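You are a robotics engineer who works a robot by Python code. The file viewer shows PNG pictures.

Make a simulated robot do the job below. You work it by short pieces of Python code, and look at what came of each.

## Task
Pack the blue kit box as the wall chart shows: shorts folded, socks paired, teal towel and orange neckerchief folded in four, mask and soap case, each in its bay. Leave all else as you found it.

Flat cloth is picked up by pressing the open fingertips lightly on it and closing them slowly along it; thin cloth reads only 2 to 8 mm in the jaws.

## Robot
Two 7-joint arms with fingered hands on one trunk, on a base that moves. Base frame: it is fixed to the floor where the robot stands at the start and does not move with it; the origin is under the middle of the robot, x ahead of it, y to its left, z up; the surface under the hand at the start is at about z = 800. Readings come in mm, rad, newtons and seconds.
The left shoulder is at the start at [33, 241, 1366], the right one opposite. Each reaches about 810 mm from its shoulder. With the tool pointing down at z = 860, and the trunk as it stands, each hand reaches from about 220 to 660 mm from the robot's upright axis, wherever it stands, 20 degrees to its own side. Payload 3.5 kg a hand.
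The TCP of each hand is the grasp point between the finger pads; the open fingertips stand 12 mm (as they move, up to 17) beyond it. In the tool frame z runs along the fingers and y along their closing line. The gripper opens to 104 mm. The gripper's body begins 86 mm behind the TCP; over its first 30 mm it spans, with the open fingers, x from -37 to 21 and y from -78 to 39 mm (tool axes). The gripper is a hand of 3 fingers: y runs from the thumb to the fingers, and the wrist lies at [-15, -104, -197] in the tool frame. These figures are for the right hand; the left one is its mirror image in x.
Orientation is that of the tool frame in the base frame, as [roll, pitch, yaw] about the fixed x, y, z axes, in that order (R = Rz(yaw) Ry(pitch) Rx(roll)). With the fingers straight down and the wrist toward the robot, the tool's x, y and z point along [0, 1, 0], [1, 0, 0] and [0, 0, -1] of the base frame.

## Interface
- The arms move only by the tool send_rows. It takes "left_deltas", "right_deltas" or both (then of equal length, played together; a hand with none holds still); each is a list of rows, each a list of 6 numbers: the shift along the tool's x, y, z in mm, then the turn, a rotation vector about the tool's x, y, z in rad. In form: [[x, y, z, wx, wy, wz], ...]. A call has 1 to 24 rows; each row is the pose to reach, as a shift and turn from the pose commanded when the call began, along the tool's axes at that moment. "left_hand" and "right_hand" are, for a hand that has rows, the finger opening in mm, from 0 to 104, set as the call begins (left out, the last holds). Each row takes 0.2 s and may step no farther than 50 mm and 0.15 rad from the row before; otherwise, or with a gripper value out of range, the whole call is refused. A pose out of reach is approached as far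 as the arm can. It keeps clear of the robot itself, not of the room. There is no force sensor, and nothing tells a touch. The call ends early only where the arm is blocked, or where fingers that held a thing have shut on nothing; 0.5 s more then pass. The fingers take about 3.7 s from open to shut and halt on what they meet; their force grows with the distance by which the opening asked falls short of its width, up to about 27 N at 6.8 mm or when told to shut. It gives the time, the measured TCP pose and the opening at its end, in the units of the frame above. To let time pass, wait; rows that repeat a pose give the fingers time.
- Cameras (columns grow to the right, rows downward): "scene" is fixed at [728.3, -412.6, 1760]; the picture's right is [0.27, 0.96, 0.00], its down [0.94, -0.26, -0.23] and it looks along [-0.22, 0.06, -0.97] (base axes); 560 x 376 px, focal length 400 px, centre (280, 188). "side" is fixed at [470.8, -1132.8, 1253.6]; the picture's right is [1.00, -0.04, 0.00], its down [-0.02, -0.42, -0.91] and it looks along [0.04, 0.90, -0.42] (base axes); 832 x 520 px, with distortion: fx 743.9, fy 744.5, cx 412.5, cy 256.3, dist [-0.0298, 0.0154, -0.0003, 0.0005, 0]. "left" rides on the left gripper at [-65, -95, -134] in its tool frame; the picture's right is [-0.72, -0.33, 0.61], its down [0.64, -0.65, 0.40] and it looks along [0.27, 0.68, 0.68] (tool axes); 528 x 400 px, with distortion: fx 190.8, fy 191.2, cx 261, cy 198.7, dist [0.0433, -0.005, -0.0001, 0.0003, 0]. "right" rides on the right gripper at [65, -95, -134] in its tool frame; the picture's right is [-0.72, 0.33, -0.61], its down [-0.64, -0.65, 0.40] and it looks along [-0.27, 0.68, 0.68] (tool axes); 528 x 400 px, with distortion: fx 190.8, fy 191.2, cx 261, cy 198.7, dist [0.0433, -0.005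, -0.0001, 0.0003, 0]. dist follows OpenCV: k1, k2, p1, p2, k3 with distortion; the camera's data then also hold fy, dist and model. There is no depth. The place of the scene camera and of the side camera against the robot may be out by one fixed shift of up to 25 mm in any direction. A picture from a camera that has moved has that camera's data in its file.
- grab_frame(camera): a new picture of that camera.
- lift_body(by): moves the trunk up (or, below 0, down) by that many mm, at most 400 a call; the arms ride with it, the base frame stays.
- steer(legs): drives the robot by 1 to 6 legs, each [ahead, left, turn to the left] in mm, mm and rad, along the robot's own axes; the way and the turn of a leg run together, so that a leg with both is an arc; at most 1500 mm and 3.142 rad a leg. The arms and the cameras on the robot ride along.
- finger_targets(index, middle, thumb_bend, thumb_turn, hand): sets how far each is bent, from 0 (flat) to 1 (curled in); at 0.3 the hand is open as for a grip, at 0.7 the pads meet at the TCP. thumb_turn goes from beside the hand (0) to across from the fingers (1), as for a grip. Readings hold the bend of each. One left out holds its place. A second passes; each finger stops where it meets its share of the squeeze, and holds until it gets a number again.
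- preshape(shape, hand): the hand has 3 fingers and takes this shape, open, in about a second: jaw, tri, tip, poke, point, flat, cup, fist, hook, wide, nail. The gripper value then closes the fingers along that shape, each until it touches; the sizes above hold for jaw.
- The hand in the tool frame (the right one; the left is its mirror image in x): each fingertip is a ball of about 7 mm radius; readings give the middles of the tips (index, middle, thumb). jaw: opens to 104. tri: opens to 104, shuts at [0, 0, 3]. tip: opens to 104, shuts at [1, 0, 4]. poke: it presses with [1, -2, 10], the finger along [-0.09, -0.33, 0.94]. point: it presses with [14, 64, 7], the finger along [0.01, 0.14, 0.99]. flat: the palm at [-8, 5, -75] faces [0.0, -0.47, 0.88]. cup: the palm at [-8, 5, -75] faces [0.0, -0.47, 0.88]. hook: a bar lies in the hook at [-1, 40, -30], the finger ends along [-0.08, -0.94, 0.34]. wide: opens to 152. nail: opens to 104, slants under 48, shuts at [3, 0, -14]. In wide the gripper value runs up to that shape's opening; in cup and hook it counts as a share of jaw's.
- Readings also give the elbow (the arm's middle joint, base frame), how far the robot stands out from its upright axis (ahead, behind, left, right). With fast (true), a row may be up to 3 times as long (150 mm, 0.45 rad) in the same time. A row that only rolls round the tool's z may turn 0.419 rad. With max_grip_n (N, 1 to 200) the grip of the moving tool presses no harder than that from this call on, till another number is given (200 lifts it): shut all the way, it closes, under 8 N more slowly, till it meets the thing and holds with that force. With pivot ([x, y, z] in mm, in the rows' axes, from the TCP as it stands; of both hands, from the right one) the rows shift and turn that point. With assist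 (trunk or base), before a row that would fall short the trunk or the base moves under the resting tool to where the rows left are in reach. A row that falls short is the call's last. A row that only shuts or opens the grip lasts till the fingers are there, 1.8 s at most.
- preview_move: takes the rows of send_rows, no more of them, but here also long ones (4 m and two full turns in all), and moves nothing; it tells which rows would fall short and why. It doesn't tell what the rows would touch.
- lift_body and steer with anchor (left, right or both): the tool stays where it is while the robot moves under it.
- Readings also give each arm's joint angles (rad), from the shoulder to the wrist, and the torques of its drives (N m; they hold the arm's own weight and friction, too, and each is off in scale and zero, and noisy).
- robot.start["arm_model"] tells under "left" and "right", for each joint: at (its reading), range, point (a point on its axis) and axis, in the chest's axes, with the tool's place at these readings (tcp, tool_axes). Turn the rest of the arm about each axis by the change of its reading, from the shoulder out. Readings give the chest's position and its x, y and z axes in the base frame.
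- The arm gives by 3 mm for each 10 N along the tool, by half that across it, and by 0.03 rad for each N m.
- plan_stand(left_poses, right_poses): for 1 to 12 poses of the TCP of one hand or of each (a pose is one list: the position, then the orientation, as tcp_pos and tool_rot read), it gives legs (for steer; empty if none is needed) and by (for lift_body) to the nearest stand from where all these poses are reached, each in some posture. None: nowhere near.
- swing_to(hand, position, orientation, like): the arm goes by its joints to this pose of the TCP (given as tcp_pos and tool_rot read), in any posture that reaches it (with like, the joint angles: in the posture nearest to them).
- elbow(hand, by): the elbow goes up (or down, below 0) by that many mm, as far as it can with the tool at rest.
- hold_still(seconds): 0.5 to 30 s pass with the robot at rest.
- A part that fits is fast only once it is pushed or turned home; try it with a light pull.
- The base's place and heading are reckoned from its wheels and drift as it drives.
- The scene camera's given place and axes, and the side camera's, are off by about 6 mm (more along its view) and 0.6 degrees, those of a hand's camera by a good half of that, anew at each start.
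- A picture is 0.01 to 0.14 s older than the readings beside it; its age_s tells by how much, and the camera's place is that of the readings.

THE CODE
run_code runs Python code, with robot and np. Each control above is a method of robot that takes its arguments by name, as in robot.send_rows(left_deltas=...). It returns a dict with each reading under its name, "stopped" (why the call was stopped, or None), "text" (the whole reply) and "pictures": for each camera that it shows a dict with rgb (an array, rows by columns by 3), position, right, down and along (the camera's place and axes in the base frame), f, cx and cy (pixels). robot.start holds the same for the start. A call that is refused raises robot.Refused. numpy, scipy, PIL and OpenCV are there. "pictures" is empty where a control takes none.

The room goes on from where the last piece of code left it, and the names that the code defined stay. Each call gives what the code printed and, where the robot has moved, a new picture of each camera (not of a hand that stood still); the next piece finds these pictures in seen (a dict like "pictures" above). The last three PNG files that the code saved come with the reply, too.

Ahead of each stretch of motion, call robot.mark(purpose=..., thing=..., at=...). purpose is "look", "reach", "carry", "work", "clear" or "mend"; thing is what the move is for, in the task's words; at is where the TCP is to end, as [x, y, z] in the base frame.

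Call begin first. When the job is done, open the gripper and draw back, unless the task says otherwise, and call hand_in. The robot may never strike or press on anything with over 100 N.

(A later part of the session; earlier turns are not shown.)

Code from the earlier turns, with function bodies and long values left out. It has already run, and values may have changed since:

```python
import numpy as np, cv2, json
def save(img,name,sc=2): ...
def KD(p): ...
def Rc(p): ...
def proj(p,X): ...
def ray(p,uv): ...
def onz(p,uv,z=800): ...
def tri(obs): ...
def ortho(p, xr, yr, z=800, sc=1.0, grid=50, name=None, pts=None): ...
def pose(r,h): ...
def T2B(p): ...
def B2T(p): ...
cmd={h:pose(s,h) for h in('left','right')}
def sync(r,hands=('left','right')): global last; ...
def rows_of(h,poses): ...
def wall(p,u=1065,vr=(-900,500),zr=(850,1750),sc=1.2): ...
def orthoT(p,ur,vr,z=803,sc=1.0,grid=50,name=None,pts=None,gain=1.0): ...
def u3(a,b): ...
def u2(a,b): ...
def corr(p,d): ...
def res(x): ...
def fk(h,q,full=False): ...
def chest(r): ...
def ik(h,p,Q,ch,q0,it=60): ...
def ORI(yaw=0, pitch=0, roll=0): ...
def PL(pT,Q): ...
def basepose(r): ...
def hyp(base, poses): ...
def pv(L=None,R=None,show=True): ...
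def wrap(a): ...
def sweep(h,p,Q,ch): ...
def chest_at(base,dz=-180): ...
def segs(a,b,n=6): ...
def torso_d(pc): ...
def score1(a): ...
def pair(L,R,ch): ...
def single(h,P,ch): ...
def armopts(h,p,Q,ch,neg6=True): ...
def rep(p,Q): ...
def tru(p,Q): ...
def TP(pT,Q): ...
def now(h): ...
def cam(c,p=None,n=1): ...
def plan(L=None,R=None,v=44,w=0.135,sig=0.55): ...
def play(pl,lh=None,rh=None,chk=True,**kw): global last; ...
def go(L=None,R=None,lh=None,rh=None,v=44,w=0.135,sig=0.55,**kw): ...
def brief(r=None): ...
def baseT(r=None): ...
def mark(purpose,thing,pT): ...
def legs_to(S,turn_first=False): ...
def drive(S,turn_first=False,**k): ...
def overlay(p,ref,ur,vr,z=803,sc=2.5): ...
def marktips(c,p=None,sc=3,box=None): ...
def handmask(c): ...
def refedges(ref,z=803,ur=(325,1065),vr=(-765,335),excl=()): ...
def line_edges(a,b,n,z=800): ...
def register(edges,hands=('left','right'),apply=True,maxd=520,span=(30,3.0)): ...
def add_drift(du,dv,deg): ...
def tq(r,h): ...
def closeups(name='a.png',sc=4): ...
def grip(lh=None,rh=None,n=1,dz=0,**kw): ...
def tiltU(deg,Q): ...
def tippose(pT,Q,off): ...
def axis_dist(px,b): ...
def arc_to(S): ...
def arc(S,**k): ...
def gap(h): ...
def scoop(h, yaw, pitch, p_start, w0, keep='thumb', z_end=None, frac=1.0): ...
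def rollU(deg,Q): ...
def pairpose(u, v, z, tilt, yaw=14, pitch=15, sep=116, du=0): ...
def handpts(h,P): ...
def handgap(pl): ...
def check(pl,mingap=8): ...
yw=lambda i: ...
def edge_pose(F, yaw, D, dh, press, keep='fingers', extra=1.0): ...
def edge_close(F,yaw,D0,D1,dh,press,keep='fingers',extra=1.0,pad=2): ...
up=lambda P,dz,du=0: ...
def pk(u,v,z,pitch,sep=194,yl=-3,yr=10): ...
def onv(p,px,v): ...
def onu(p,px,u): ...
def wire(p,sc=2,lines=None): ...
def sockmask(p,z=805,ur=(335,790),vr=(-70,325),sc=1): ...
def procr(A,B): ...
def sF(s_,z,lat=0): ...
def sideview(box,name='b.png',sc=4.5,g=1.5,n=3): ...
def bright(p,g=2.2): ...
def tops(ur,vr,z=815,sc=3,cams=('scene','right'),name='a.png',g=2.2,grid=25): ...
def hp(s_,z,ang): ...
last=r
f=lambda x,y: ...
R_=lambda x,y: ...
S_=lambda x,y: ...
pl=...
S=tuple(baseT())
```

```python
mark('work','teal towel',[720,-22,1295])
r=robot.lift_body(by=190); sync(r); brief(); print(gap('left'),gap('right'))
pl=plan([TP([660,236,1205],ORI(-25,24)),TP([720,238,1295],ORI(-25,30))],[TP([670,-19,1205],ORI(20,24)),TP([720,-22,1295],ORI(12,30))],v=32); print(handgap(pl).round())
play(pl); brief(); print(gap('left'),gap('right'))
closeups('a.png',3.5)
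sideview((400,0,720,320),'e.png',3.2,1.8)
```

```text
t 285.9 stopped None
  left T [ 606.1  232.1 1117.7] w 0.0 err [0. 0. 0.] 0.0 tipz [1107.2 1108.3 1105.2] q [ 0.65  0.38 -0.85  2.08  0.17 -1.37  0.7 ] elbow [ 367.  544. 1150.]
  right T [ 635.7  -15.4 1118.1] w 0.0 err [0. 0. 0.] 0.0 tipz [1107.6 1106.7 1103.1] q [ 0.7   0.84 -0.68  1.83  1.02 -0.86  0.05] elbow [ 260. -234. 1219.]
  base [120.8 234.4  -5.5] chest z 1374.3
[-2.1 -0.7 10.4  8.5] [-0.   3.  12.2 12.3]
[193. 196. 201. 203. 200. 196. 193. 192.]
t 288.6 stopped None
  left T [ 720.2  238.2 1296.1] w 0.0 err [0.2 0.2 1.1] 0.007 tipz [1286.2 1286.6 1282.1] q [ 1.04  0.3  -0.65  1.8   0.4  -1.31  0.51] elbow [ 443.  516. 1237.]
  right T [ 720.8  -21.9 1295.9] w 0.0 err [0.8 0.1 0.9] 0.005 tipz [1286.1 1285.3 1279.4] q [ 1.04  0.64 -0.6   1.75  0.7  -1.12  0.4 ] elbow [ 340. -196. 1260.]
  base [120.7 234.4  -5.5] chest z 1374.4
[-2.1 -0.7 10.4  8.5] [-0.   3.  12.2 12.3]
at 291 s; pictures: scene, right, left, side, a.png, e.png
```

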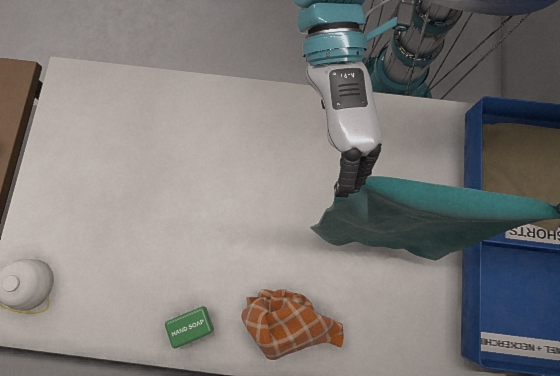

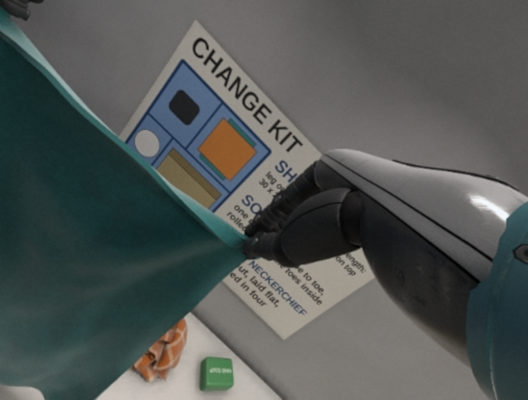

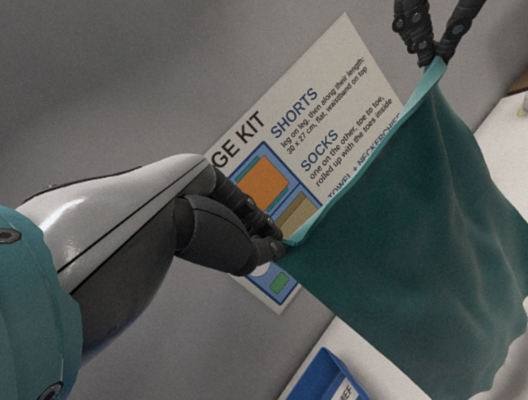

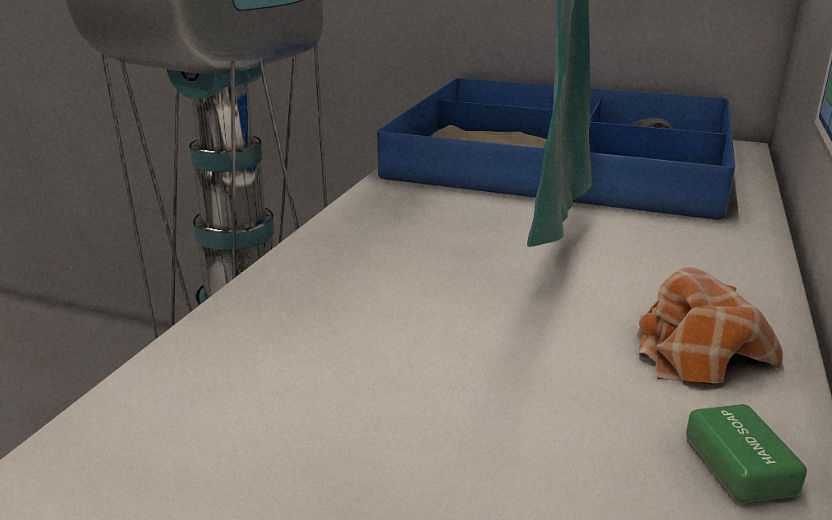

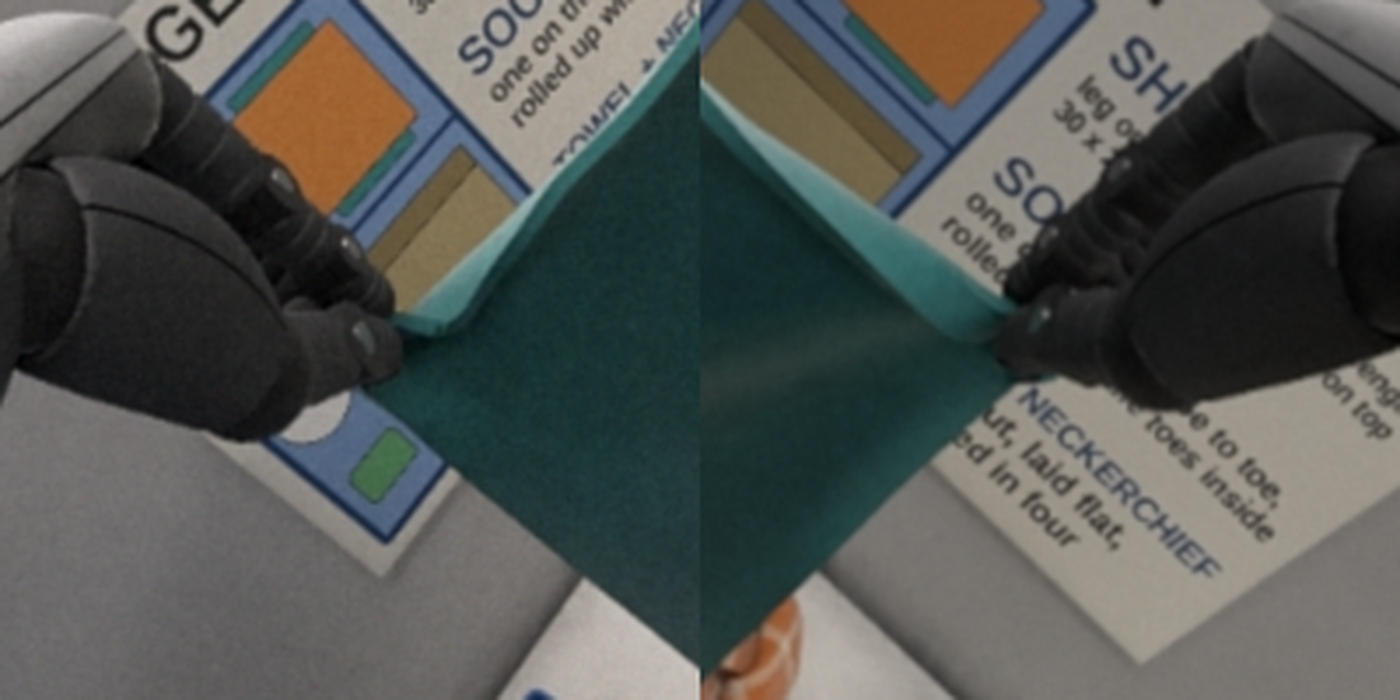

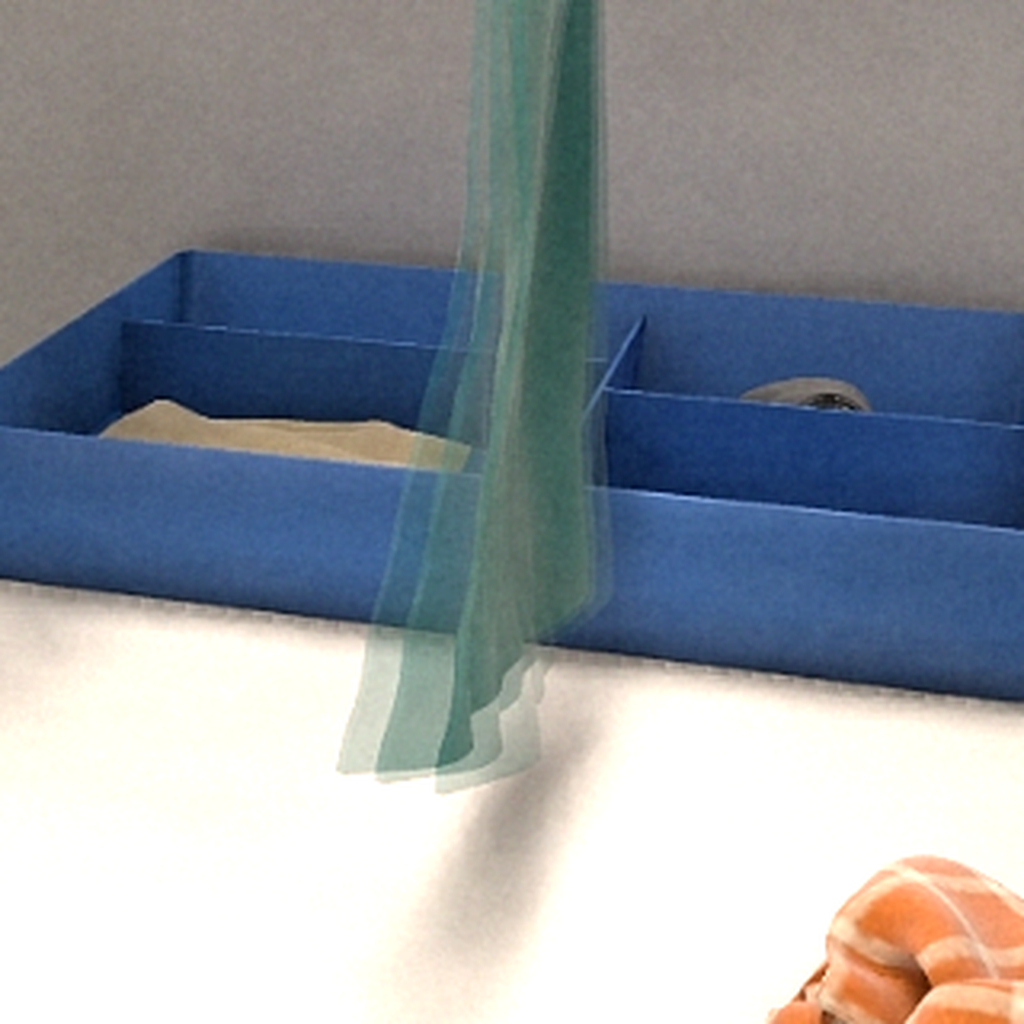

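```python
ps=cam('side');pc=cam('scene');pl_=cam('left')
save(np.clip(ps['rgb'][150:270,500:620]*1.8,0,255).astype(np.uint8),'a.png',7)
save(np.clip(pc['rgb'][170:280,295:475]*1.8,0,255).astype(np.uint8),'b.png',6)
```

```text
at 294 s; pictures: a.png, b.png
```

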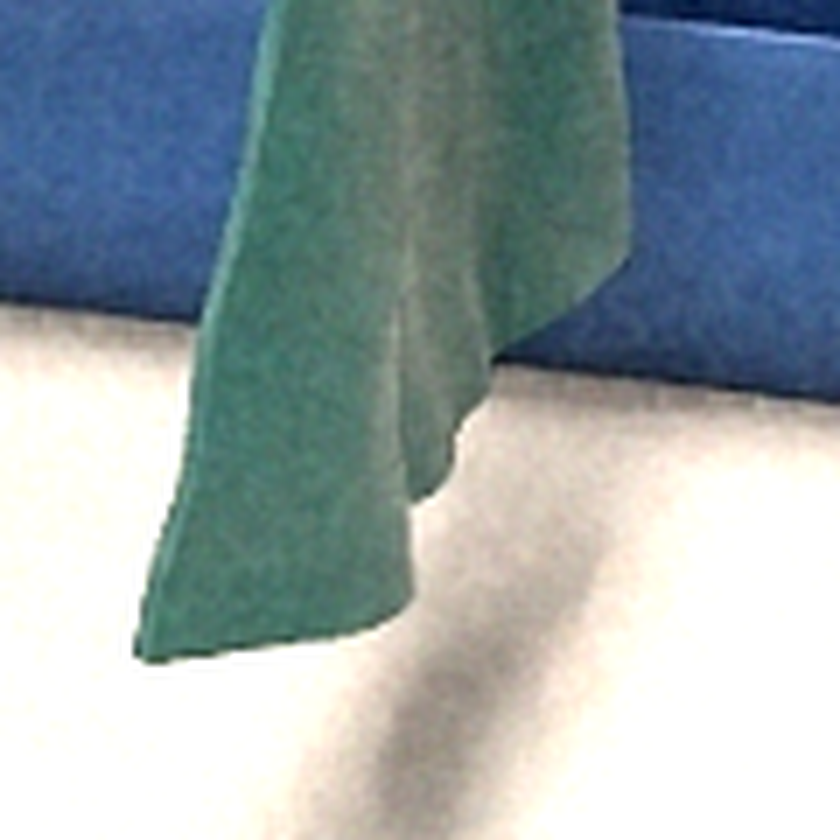

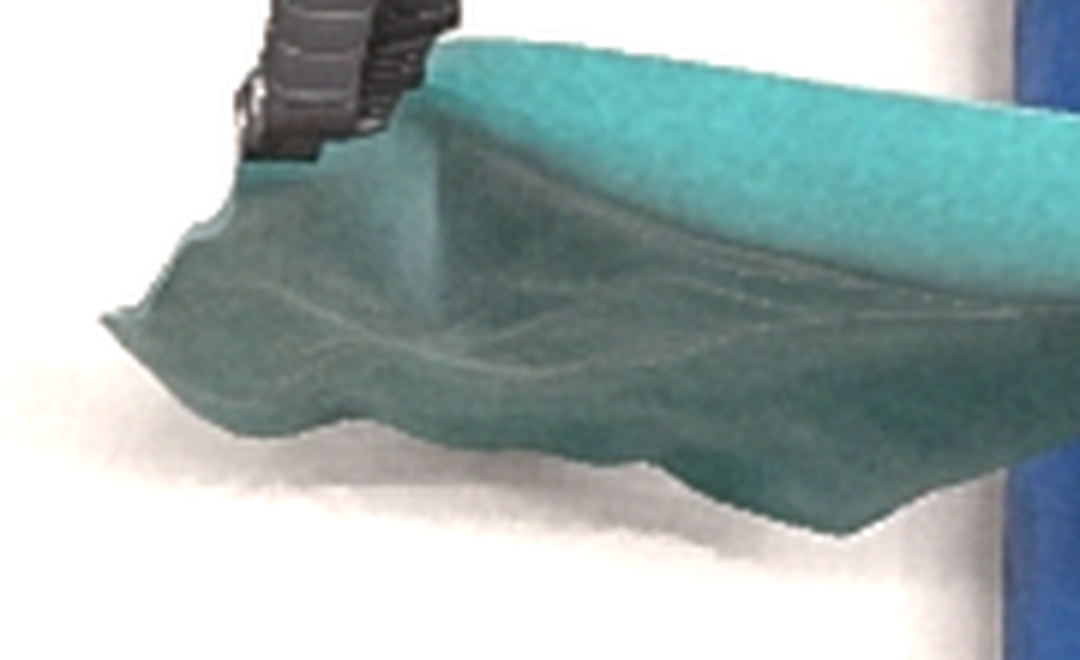

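```python
for a,b in(((140,660),(103,320)),((630,262),(845,537))):
    X,e=tri([(ps,(500+a[0]/7-.5,150+a[1]/7-.5)),(pc,(295+b[0]/6-.5,170+b[1]/6-.5))]); print(B2T(X).round(1),e)
def two(u,z,vl,vr,yl,yr,pl_,pr_=None):
    return TP([u,vl,z],ORI(yl,pl_)),TP([u,vr,z],ORI(yr,pl_ if pr_ is None else pr_))
W=[two(815,1280,240,-22,-25,10,32),two(805,1250,240,-22,-25,10,32),two(755,1205,240,-22,-26,10,30),two(600,1045,240,-22,-36,8,20),two(450,893,240,-22,-54,10,8),two(402,840,240,-22,-60,10,2),two(388,820,240,-22,-60,10,0)]
pl=plan([w[0] for w in W],[w[1] for w in W],v=[30,20,26,30,30,22,12]); print(len(pl['left']),check(pl),handgap(pl).min())
print(pair(*W[-1],chest_at(S,8)))
```

```text
[706.3 -32.  874.8] [1.0, 1.0]
[752.6 248.  859.6] [0.1, 0.1]
29 True 172.31917168065303
(np.float64(52.070837289665775), (array([-0.06,  0.35, -0.81,  1.75,  0.28, -0.79, -0.17]), array([ 0.54,  0.95, -1.69,  1.86, -0.32, -0.78,  1.61]), 52, 127, 171))
at 294 s; pictures: scene, side
```

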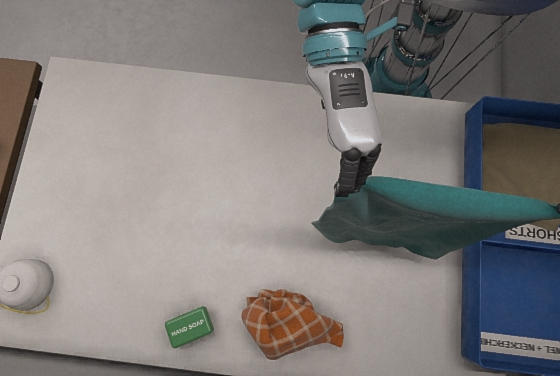

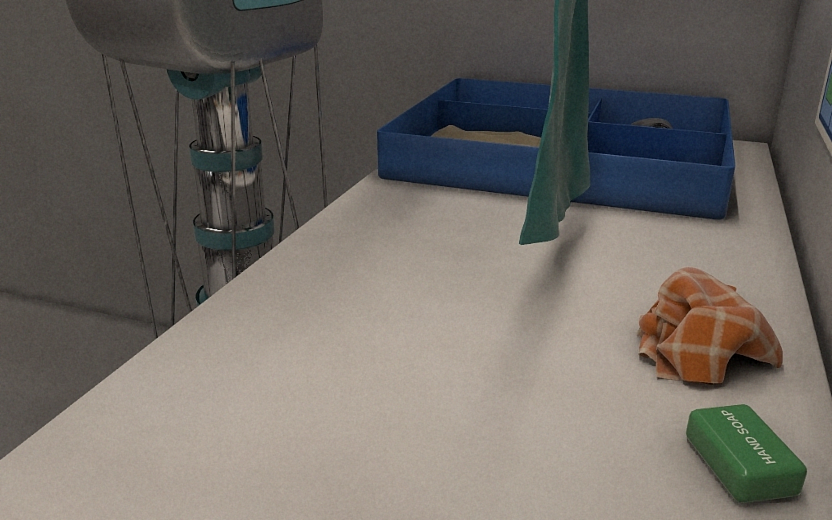

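```python
def two(u,z,vl,vr,yl,yr,pl_,du=0,dz=0):
    return TP([u,vl,z],ORI(yl,pl_)),TP([u+du,vr,z+dz],ORI(yr,pl_))
sh=[]
for i,(u,dz) in enumerate([(724,12),(732,-18),(743,18),(756,-18),(770,14),(784,-6),(797,-8),(808,-10),(817,-13),(823,-17),(826,-22)]):
    sh.append(two(u,1296+dz,239,-22,-25,12,30+i*0.2,0,-min(8,i)))
pl0={'left':[s[0] for s in sh],'right':[s[1] for s in sh]}
W=[two(822,1258,240,-22,-25,10,32,0,-8),two(795,1228,240,-22,-25,10,32,2,-8),two(745,1190,240,-22,-26,10,30,5,-6),two(585,1040,240,-22,-37,8,20,8,-3),two(432,893,240,-22,-55,10,8,10,0),two(385,843,240,-22,-61,10,2,11),two(368,821,240,-22,-62,10,0,12)]
print(pair(*W[-1],chest_at(S,8)))
pl1=plan([w[0] for w in W],[w[1] for w in W]); print(check(pl0),check(pl1))
mark('work','teal towel',[380,-22,821])
play(pl0)
go([w[0] for w in W],[w[1] for w in W],v=[14,22,28,32,32,22,12]); brief(); print(gap('left'),gap('right'))
tops((330,900),(-100,340),z=804,sc=1.6,cams=('scene','right'),name='d.png',g=1.6,grid=50)
```

```text
(np.float64(39.56887281423971), (array([-0.11,  0.37, -0.81,  1.79,  0.26, -0.79, -0.19]), array([ 0.53,  0.96, -1.69,  1.88, -0.34, -0.79,  1.62]), 40, 126, 164))
True True
t 304.2 stopped None
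  left T [366.9 237.8 822.7] w 0.0 err [-1.1 -2.2  1.7] 0.005 tipz [811.8 815.9 814.4] q [ 0.18  0.52 -1.2   1.79  0.18 -0.73  0.26] elbow [ 240.  589. 1103.]
  right T [378.8 -21.  823.2] w 0.0 err [-1.2  1.   2.2] 0.008 tipz [812.1 812.5 812.5] q [-0.23  0.75 -0.65  1.9  -0.06 -0.68  0.76] elbow [  73. -197. 1143.]
  base [120.7 234.4  -5.5] chest z 1374.4
[-4.5 -2.9  6.7 -1.8] [-1.1  0.6 10.4  8.7]
at 304 s; pictures: scene, right, left, side, d.png
```

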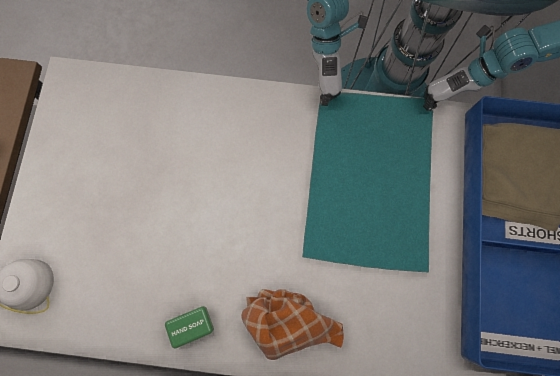

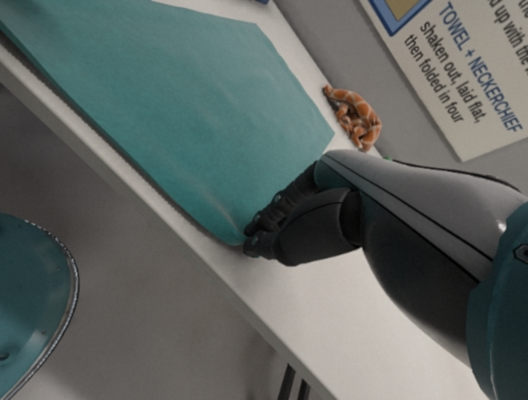

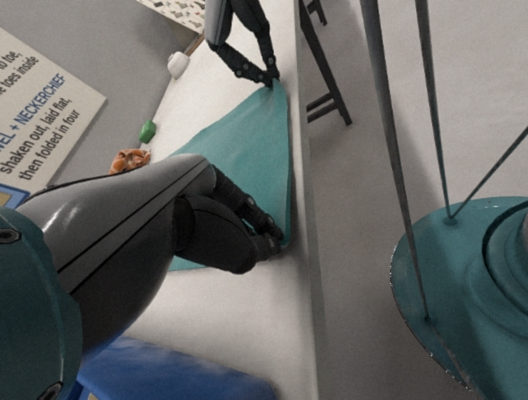

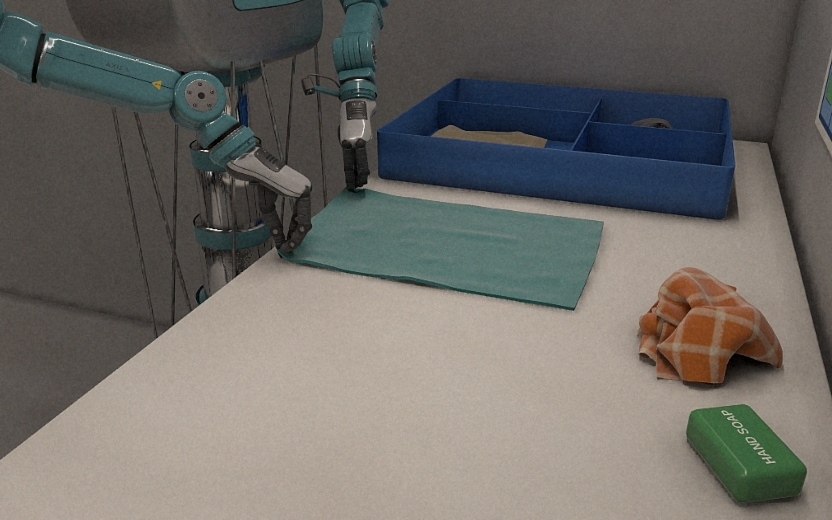

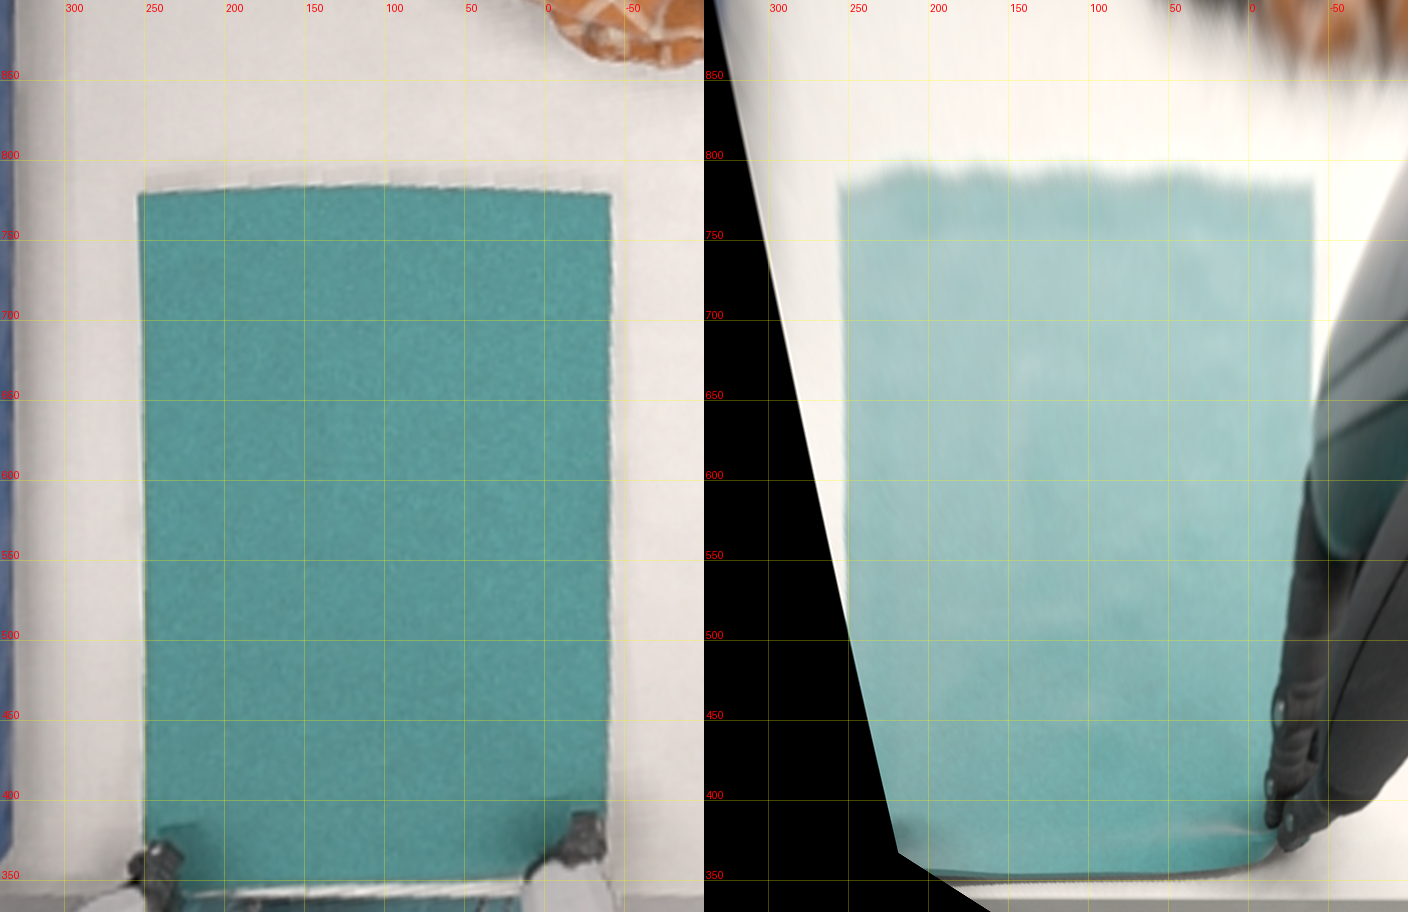

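```python
print(last['left_fingertips'],last['right_fingertips'])
L=cam('left',n=3)['rgb'][190:300,225:335];R=cam('right',n=3)['rgb'][190:300,193:303]
save(np.clip(np.hstack([L,R])*1.7,0,255).astype(np.uint8),'a.png',6.5)
sideview((260,160,400,280),'e.png',8,2.0,n=5)
```

```text
[[-5.7, 1.8, 3.9], [11.3, -6.7, -0.3], [0.5, -4.9, 1.3]] [[7.0, 1.9, 4.1], [-12.3, 0.2, 3.8], [-0.6, -8.5, 3.7]]
at 304 s; pictures: a.png, e.png
```

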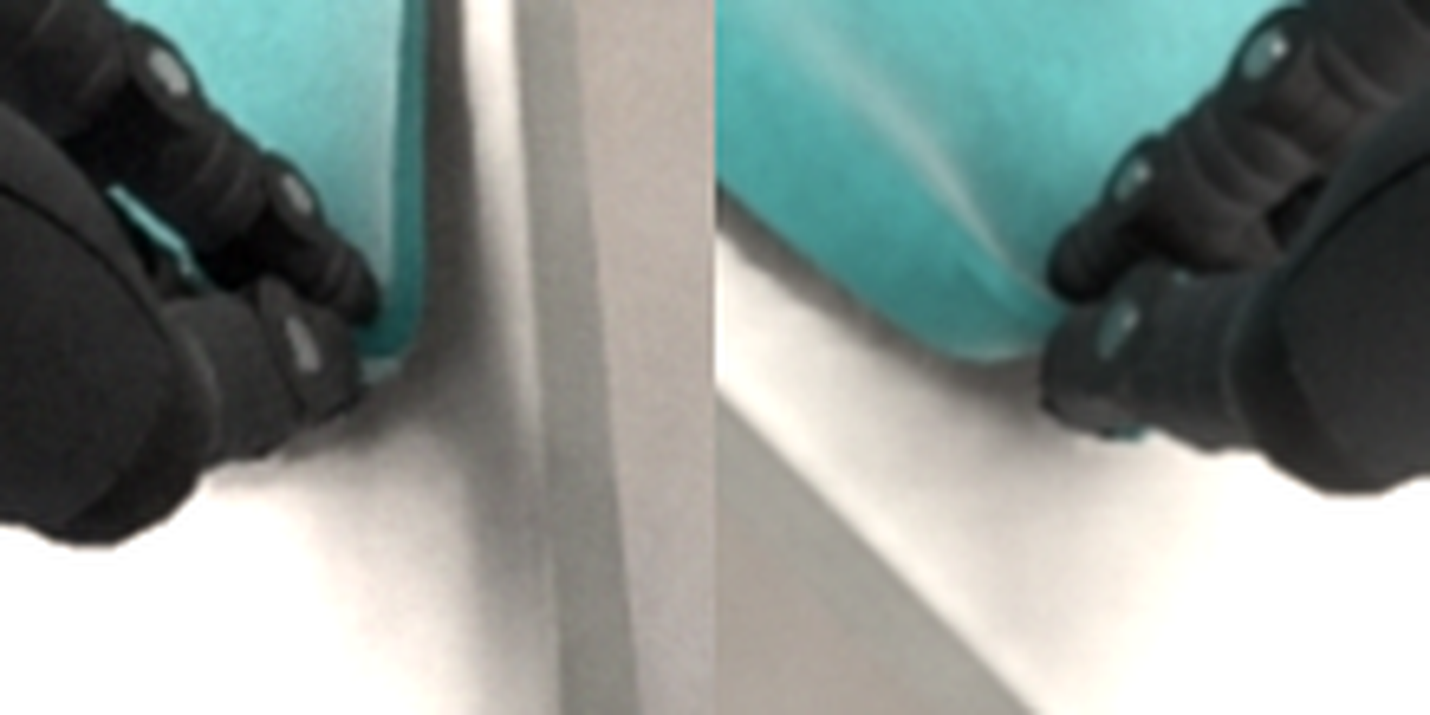

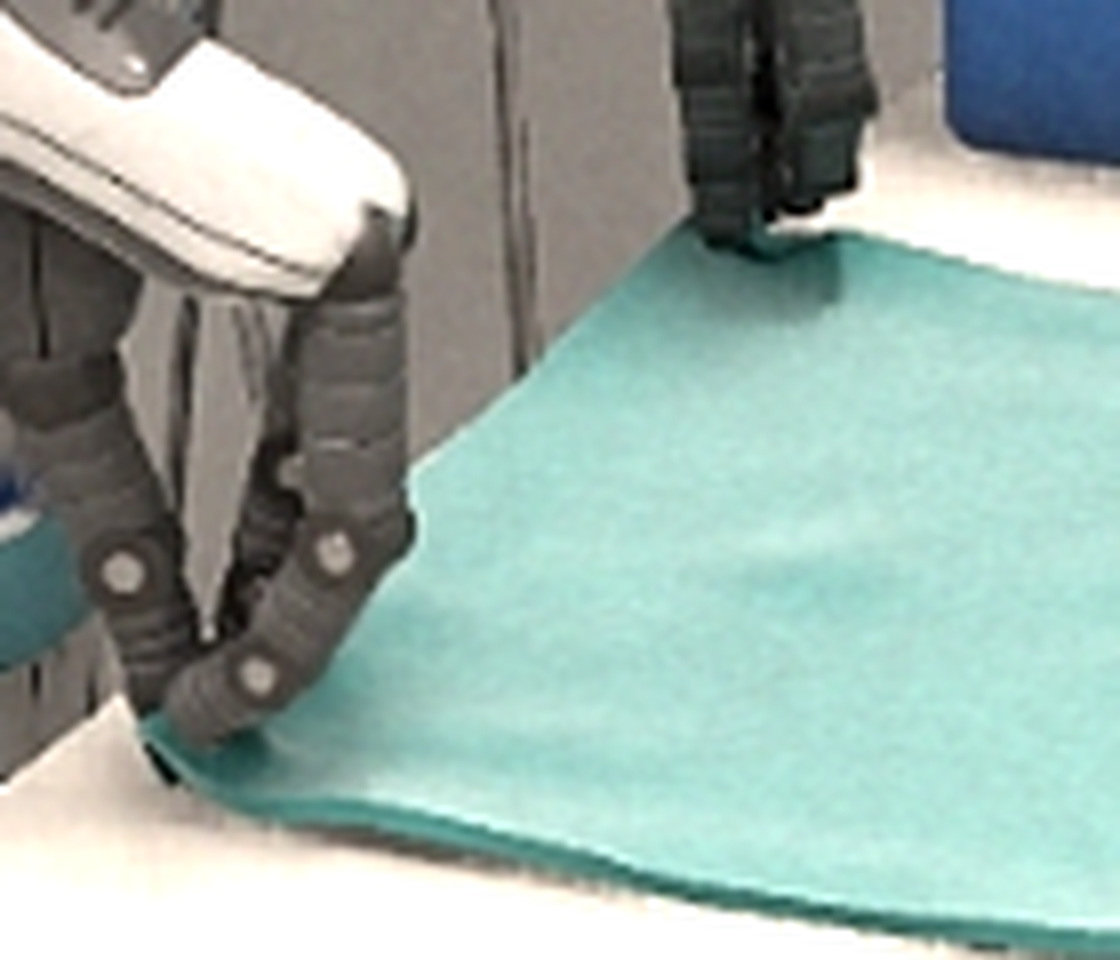

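```python
W=[two(378,845,239,-21,-56,10,1,11),two(412,885,239,-21,-46,10,3,9),two(485,950,239,-21,-34,10,4,5),two(570,985,239,-21,-26,10,3,0),two(655,952,239,-21,-22,8,0,-4)]
mark('work','teal towel',[760,-21,828])
go([w[0] for w in W],[w[1] for w in W],v=[12,22,30,30,28]); brief(); print(gap('left'),gap('right'))
sideview((330,60,650,330),'e.png',4,1.8,n=1)
```

```text
t 307.8 stopped None
  left T [654.5 237.9 952.8] w 0.0 err [-0.5 -1.1  0.8] 0.006 tipz [941.9 946.  943.6] q [ 0.61  0.17 -0.76  1.4   0.24 -1.13  0.46] elbow [ 360.  483. 1133.]
  right T [650.9 -20.8 952.7] w 0.0 err [-0.1  0.2  0.7] 0.004 tipz [941.6 941.9 942. ] q [ 0.62  0.49 -0.72  1.42  0.52 -1.    0.35] elbow [ 288. -151. 1158.]
  base [120.7 234.4  -5.5] chest z 1374.9
[-5.4 -2.8  5.2 -3.3] [-1.1  0.6 10.4  8.7]
at 308 s; pictures: scene, right, left, side, e.png
```

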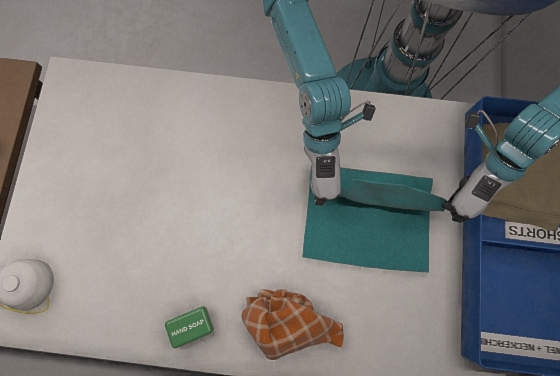

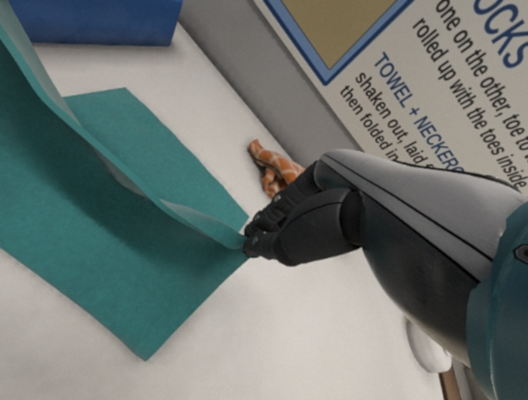

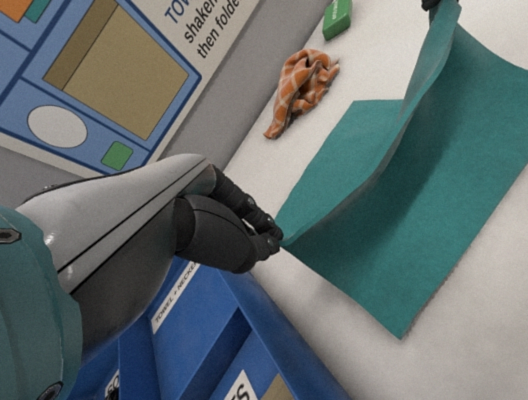

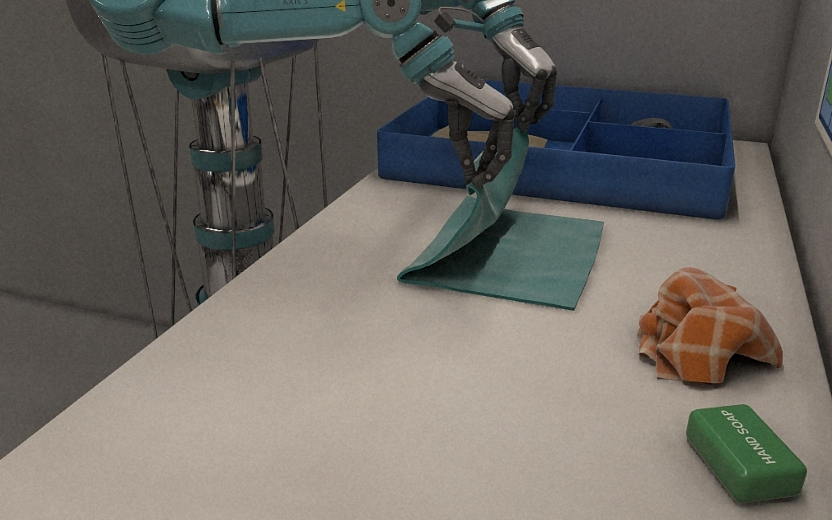

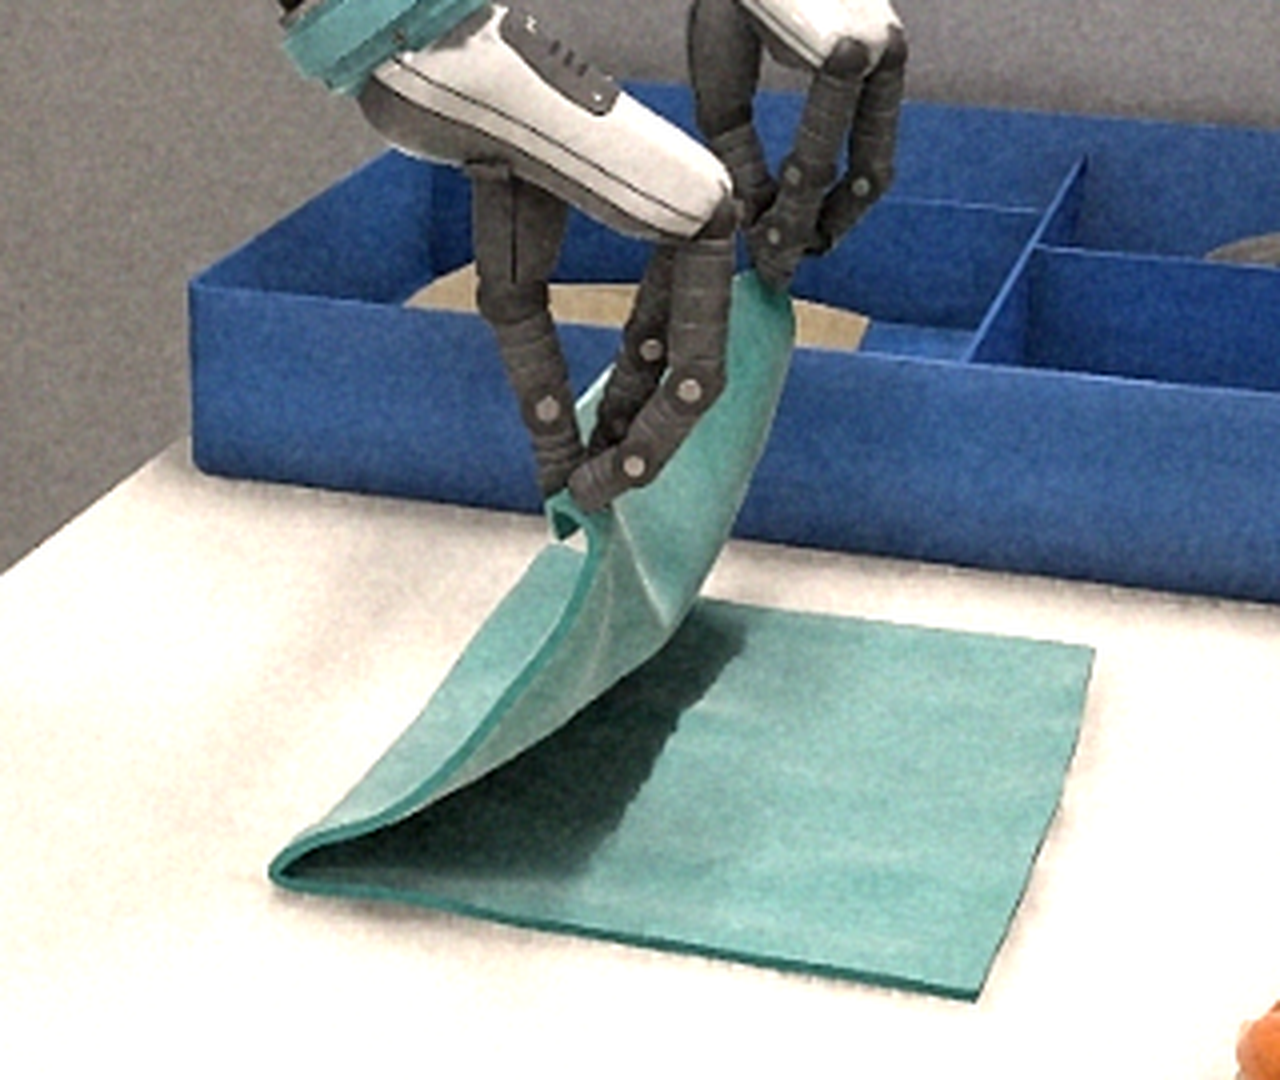

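```python
c0=dict(cmd)
r=robot.lift_body(by=-190,anchor='both'); print(r['stopped']); last=r; brief(); print(gap('left'),gap('right')); sync(r)
W=[two(705,908,240,-22,-22,8,-3,-5),two(748,862,241,-23,-22,8,-7,-7),two(768,836,241,-23,-22,8,-9,-8)]
go([w[0] for w in W],[w[1] for w in W],v=[24,22,14]); brief(); print(gap('left'),gap('right'))
sideview((460,160,650,330),'e.png',6,1.8,n=2)
closeups('a.png',3.5)
tops((520,840),(-90,310),z=808,sc=1.9,cams=('scene',),name='d.png',g=1.6,grid=25)
```

```text
None
t 311.6 stopped None
  left T [654.4 237.7 953.9] w 0.0 err [-0.6 -1.3  1.9] 0.006 tipz [943.  947.1 944.7] q [ 0.9   0.17 -0.65  1.88  0.36 -1.76  0.51] elbow [441. 478. 980.]
  right T [650.  -20.7 953.7] w 0.0 err [-1.   0.3  1.7] 0.004 tipz [942.6 942.9 943. ] q [ 0.92  0.62 -0.59  1.91  0.71 -1.56  0.49] elbow [ 349. -193. 1018.]
  base [120.7 234.4  -5.5] chest z 1185.3
[-5.4 -2.8  5.2 -3.3] [-1.1  0.6 10.4  8.7]
t 314.3 stopped None
  left T [767.4 240.8 834.8] w 0.0 err [-0.6 -0.2 -1.2] 0.003 tipz [823.7 829.1 826.2] q [ 1.11  0.06 -0.76  0.97  0.51 -1.25  0.29] elbow [ 476.  440. 1027.]
  right T [760.1 -23.4 835.5] w 0.0 err [ 0.1 -0.4 -0.5] 0.006 tipz [824.1 823.9 826.1] q [ 1.11  0.3  -0.72  0.99  0.66 -1.21  0.15] elbow [ 417. -107. 1033.]
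  base [120.7 234.4  -5.5] chest z 1184.9
[-5.4 -2.8  5.2 -3.3] [-1.1  0.2 10.4  9.3]
at 315 s; pictures: scene, right, left, side, e.png, a.png, d.png
```

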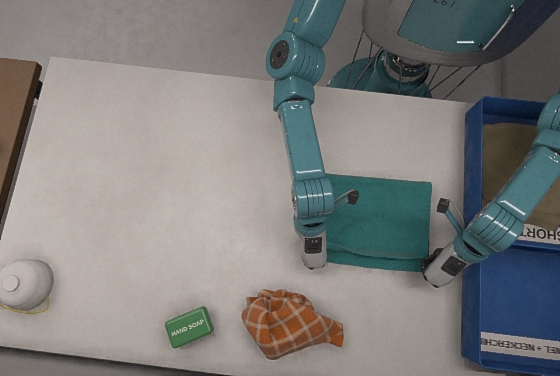

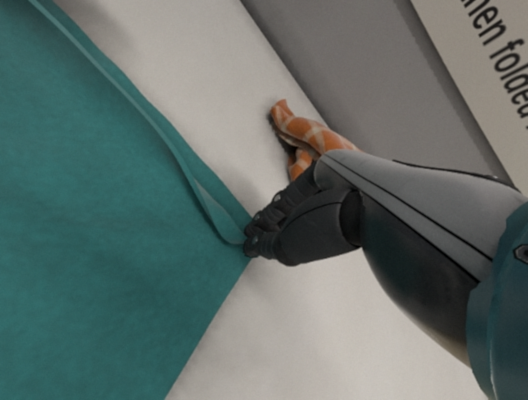

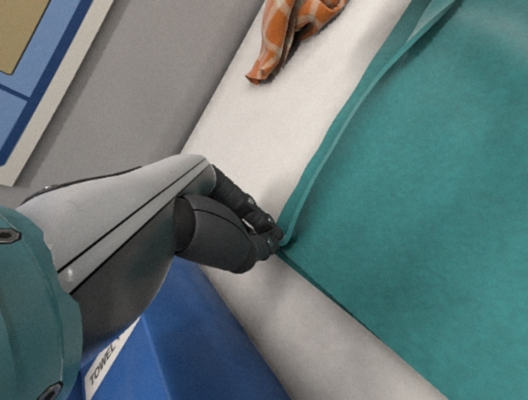

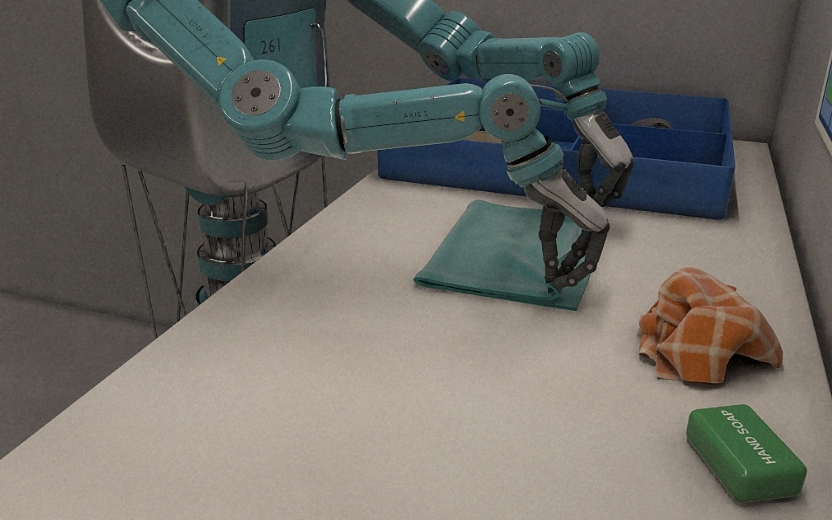

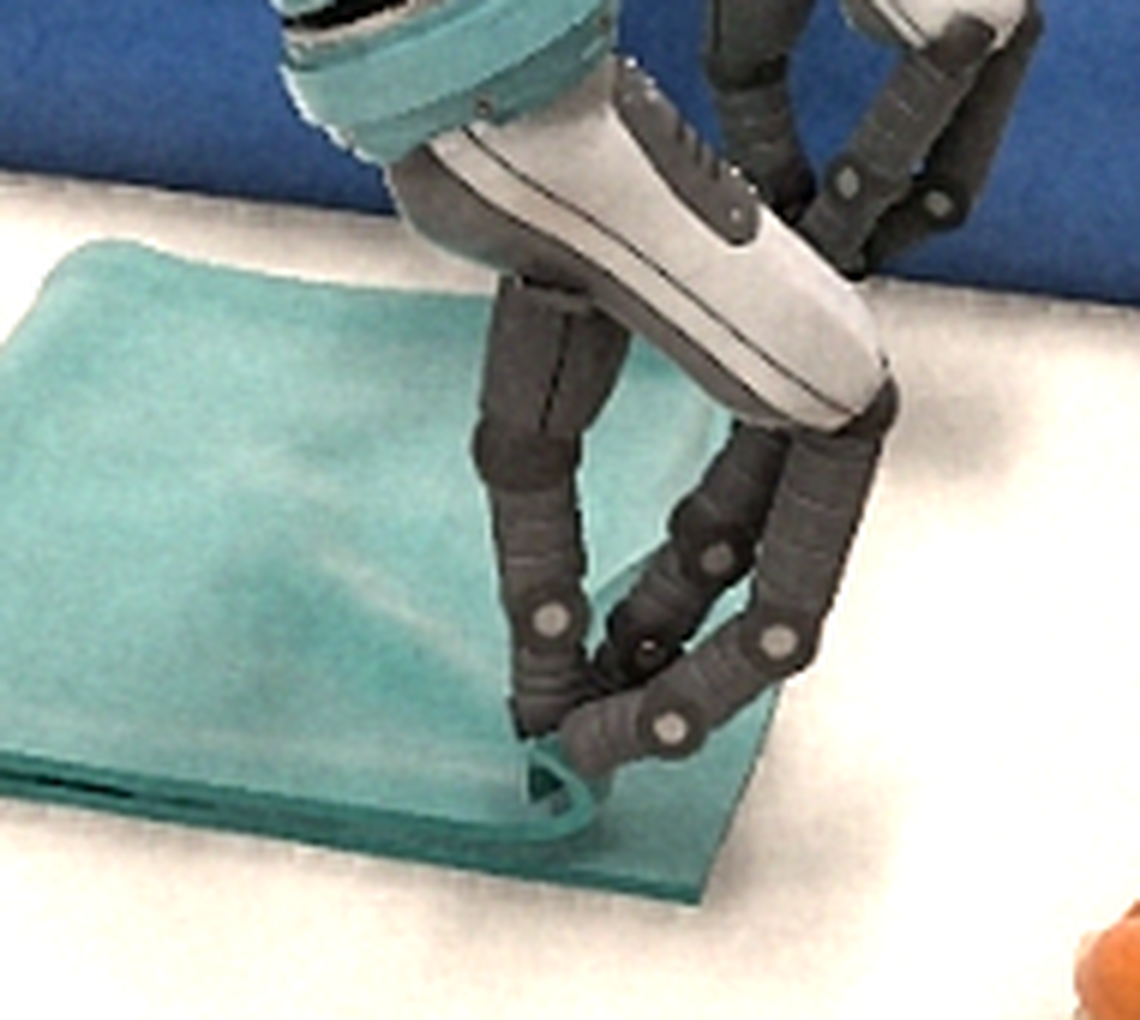

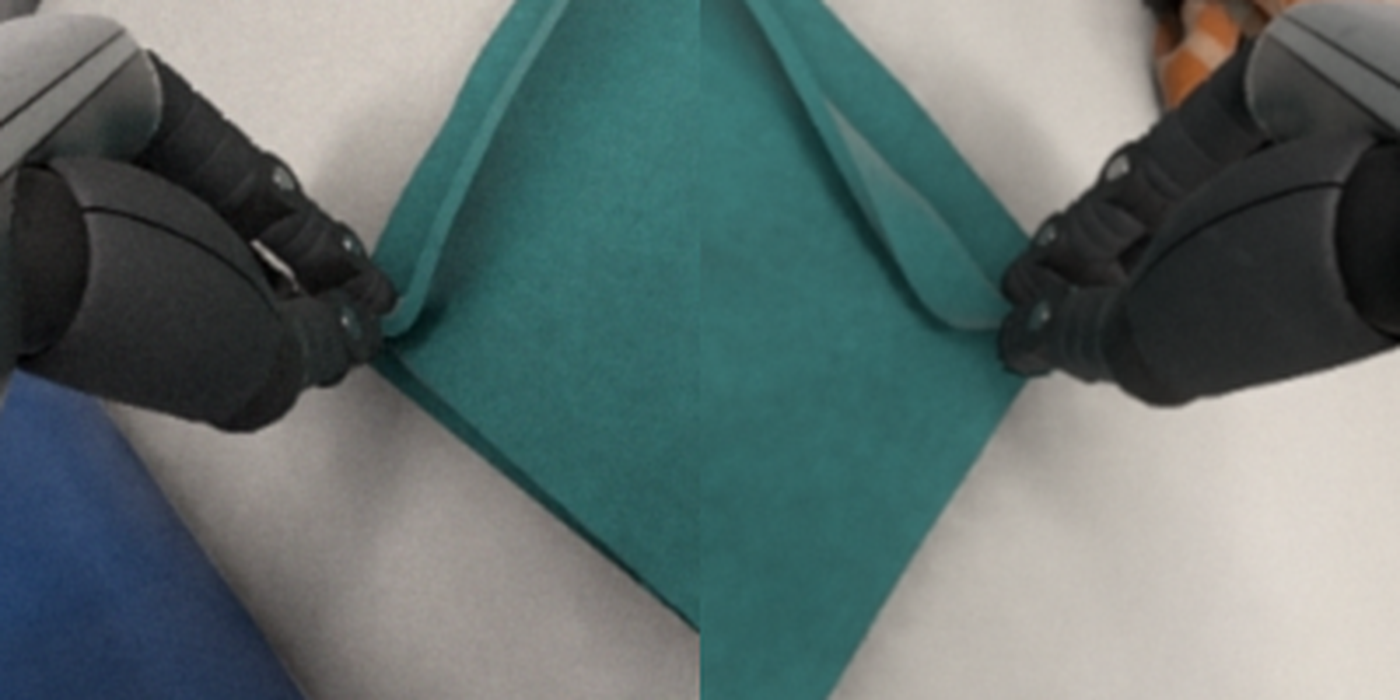

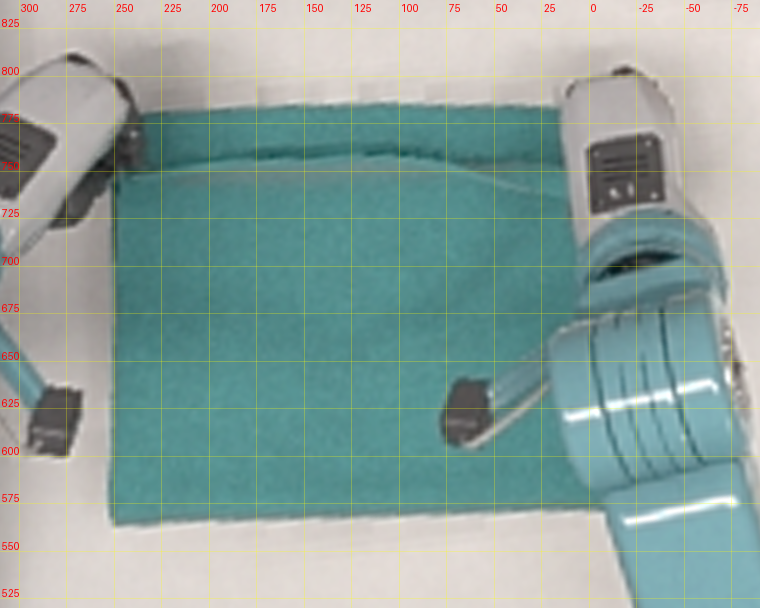

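```python
w=two(771,827,242,-23,-22,8,-9,-11)
go([w[0]],[w[1]],v=10)
grip(lh=20,rh=20,n=3)
mark('clear','teal towel',[770,-35,880])
W=[two(790,825,242,-23,-22,8,-4,-6),two(800,840,242,-24,-22,10,0,-6),two(775,885,232,-30,-24,25,3,-10)]
go([w[0] for w in W],[w[1] for w in W],v=[12,16,26]); brief()
sideview((460,160,650,330),'e.png',6,1.8,n=2)
tops((520,840),(-90,310),z=808,sc=1.9,cams=('scene','right'),name='d.png',g=1.6,grid=25)
```

```text
t 319.4 stopped None
  left T [775.  232.8 884. ] w 21.4 err [-0.   0.8 -1. ] 0.007 tipz [873.5 873.6 873.7] q [ 1.05  0.15 -0.74  1.25  0.45 -1.23  0.35] elbow [ 467.  467. 1013.]
  right T [765.5 -30.1 884.4] w 20.8 err [ 0.5 -0.1 -0.6] 0.005 tipz [873.8 873.9 874.1] q [ 1.06  0.43 -0.64  1.18  0.89 -1.12 -0.19] elbow [ 396. -144. 1029.]
  base [120.8 234.4  -5.5] chest z 1184.9
at 319 s; pictures: scene, right, left, side, e.png, d.png
```

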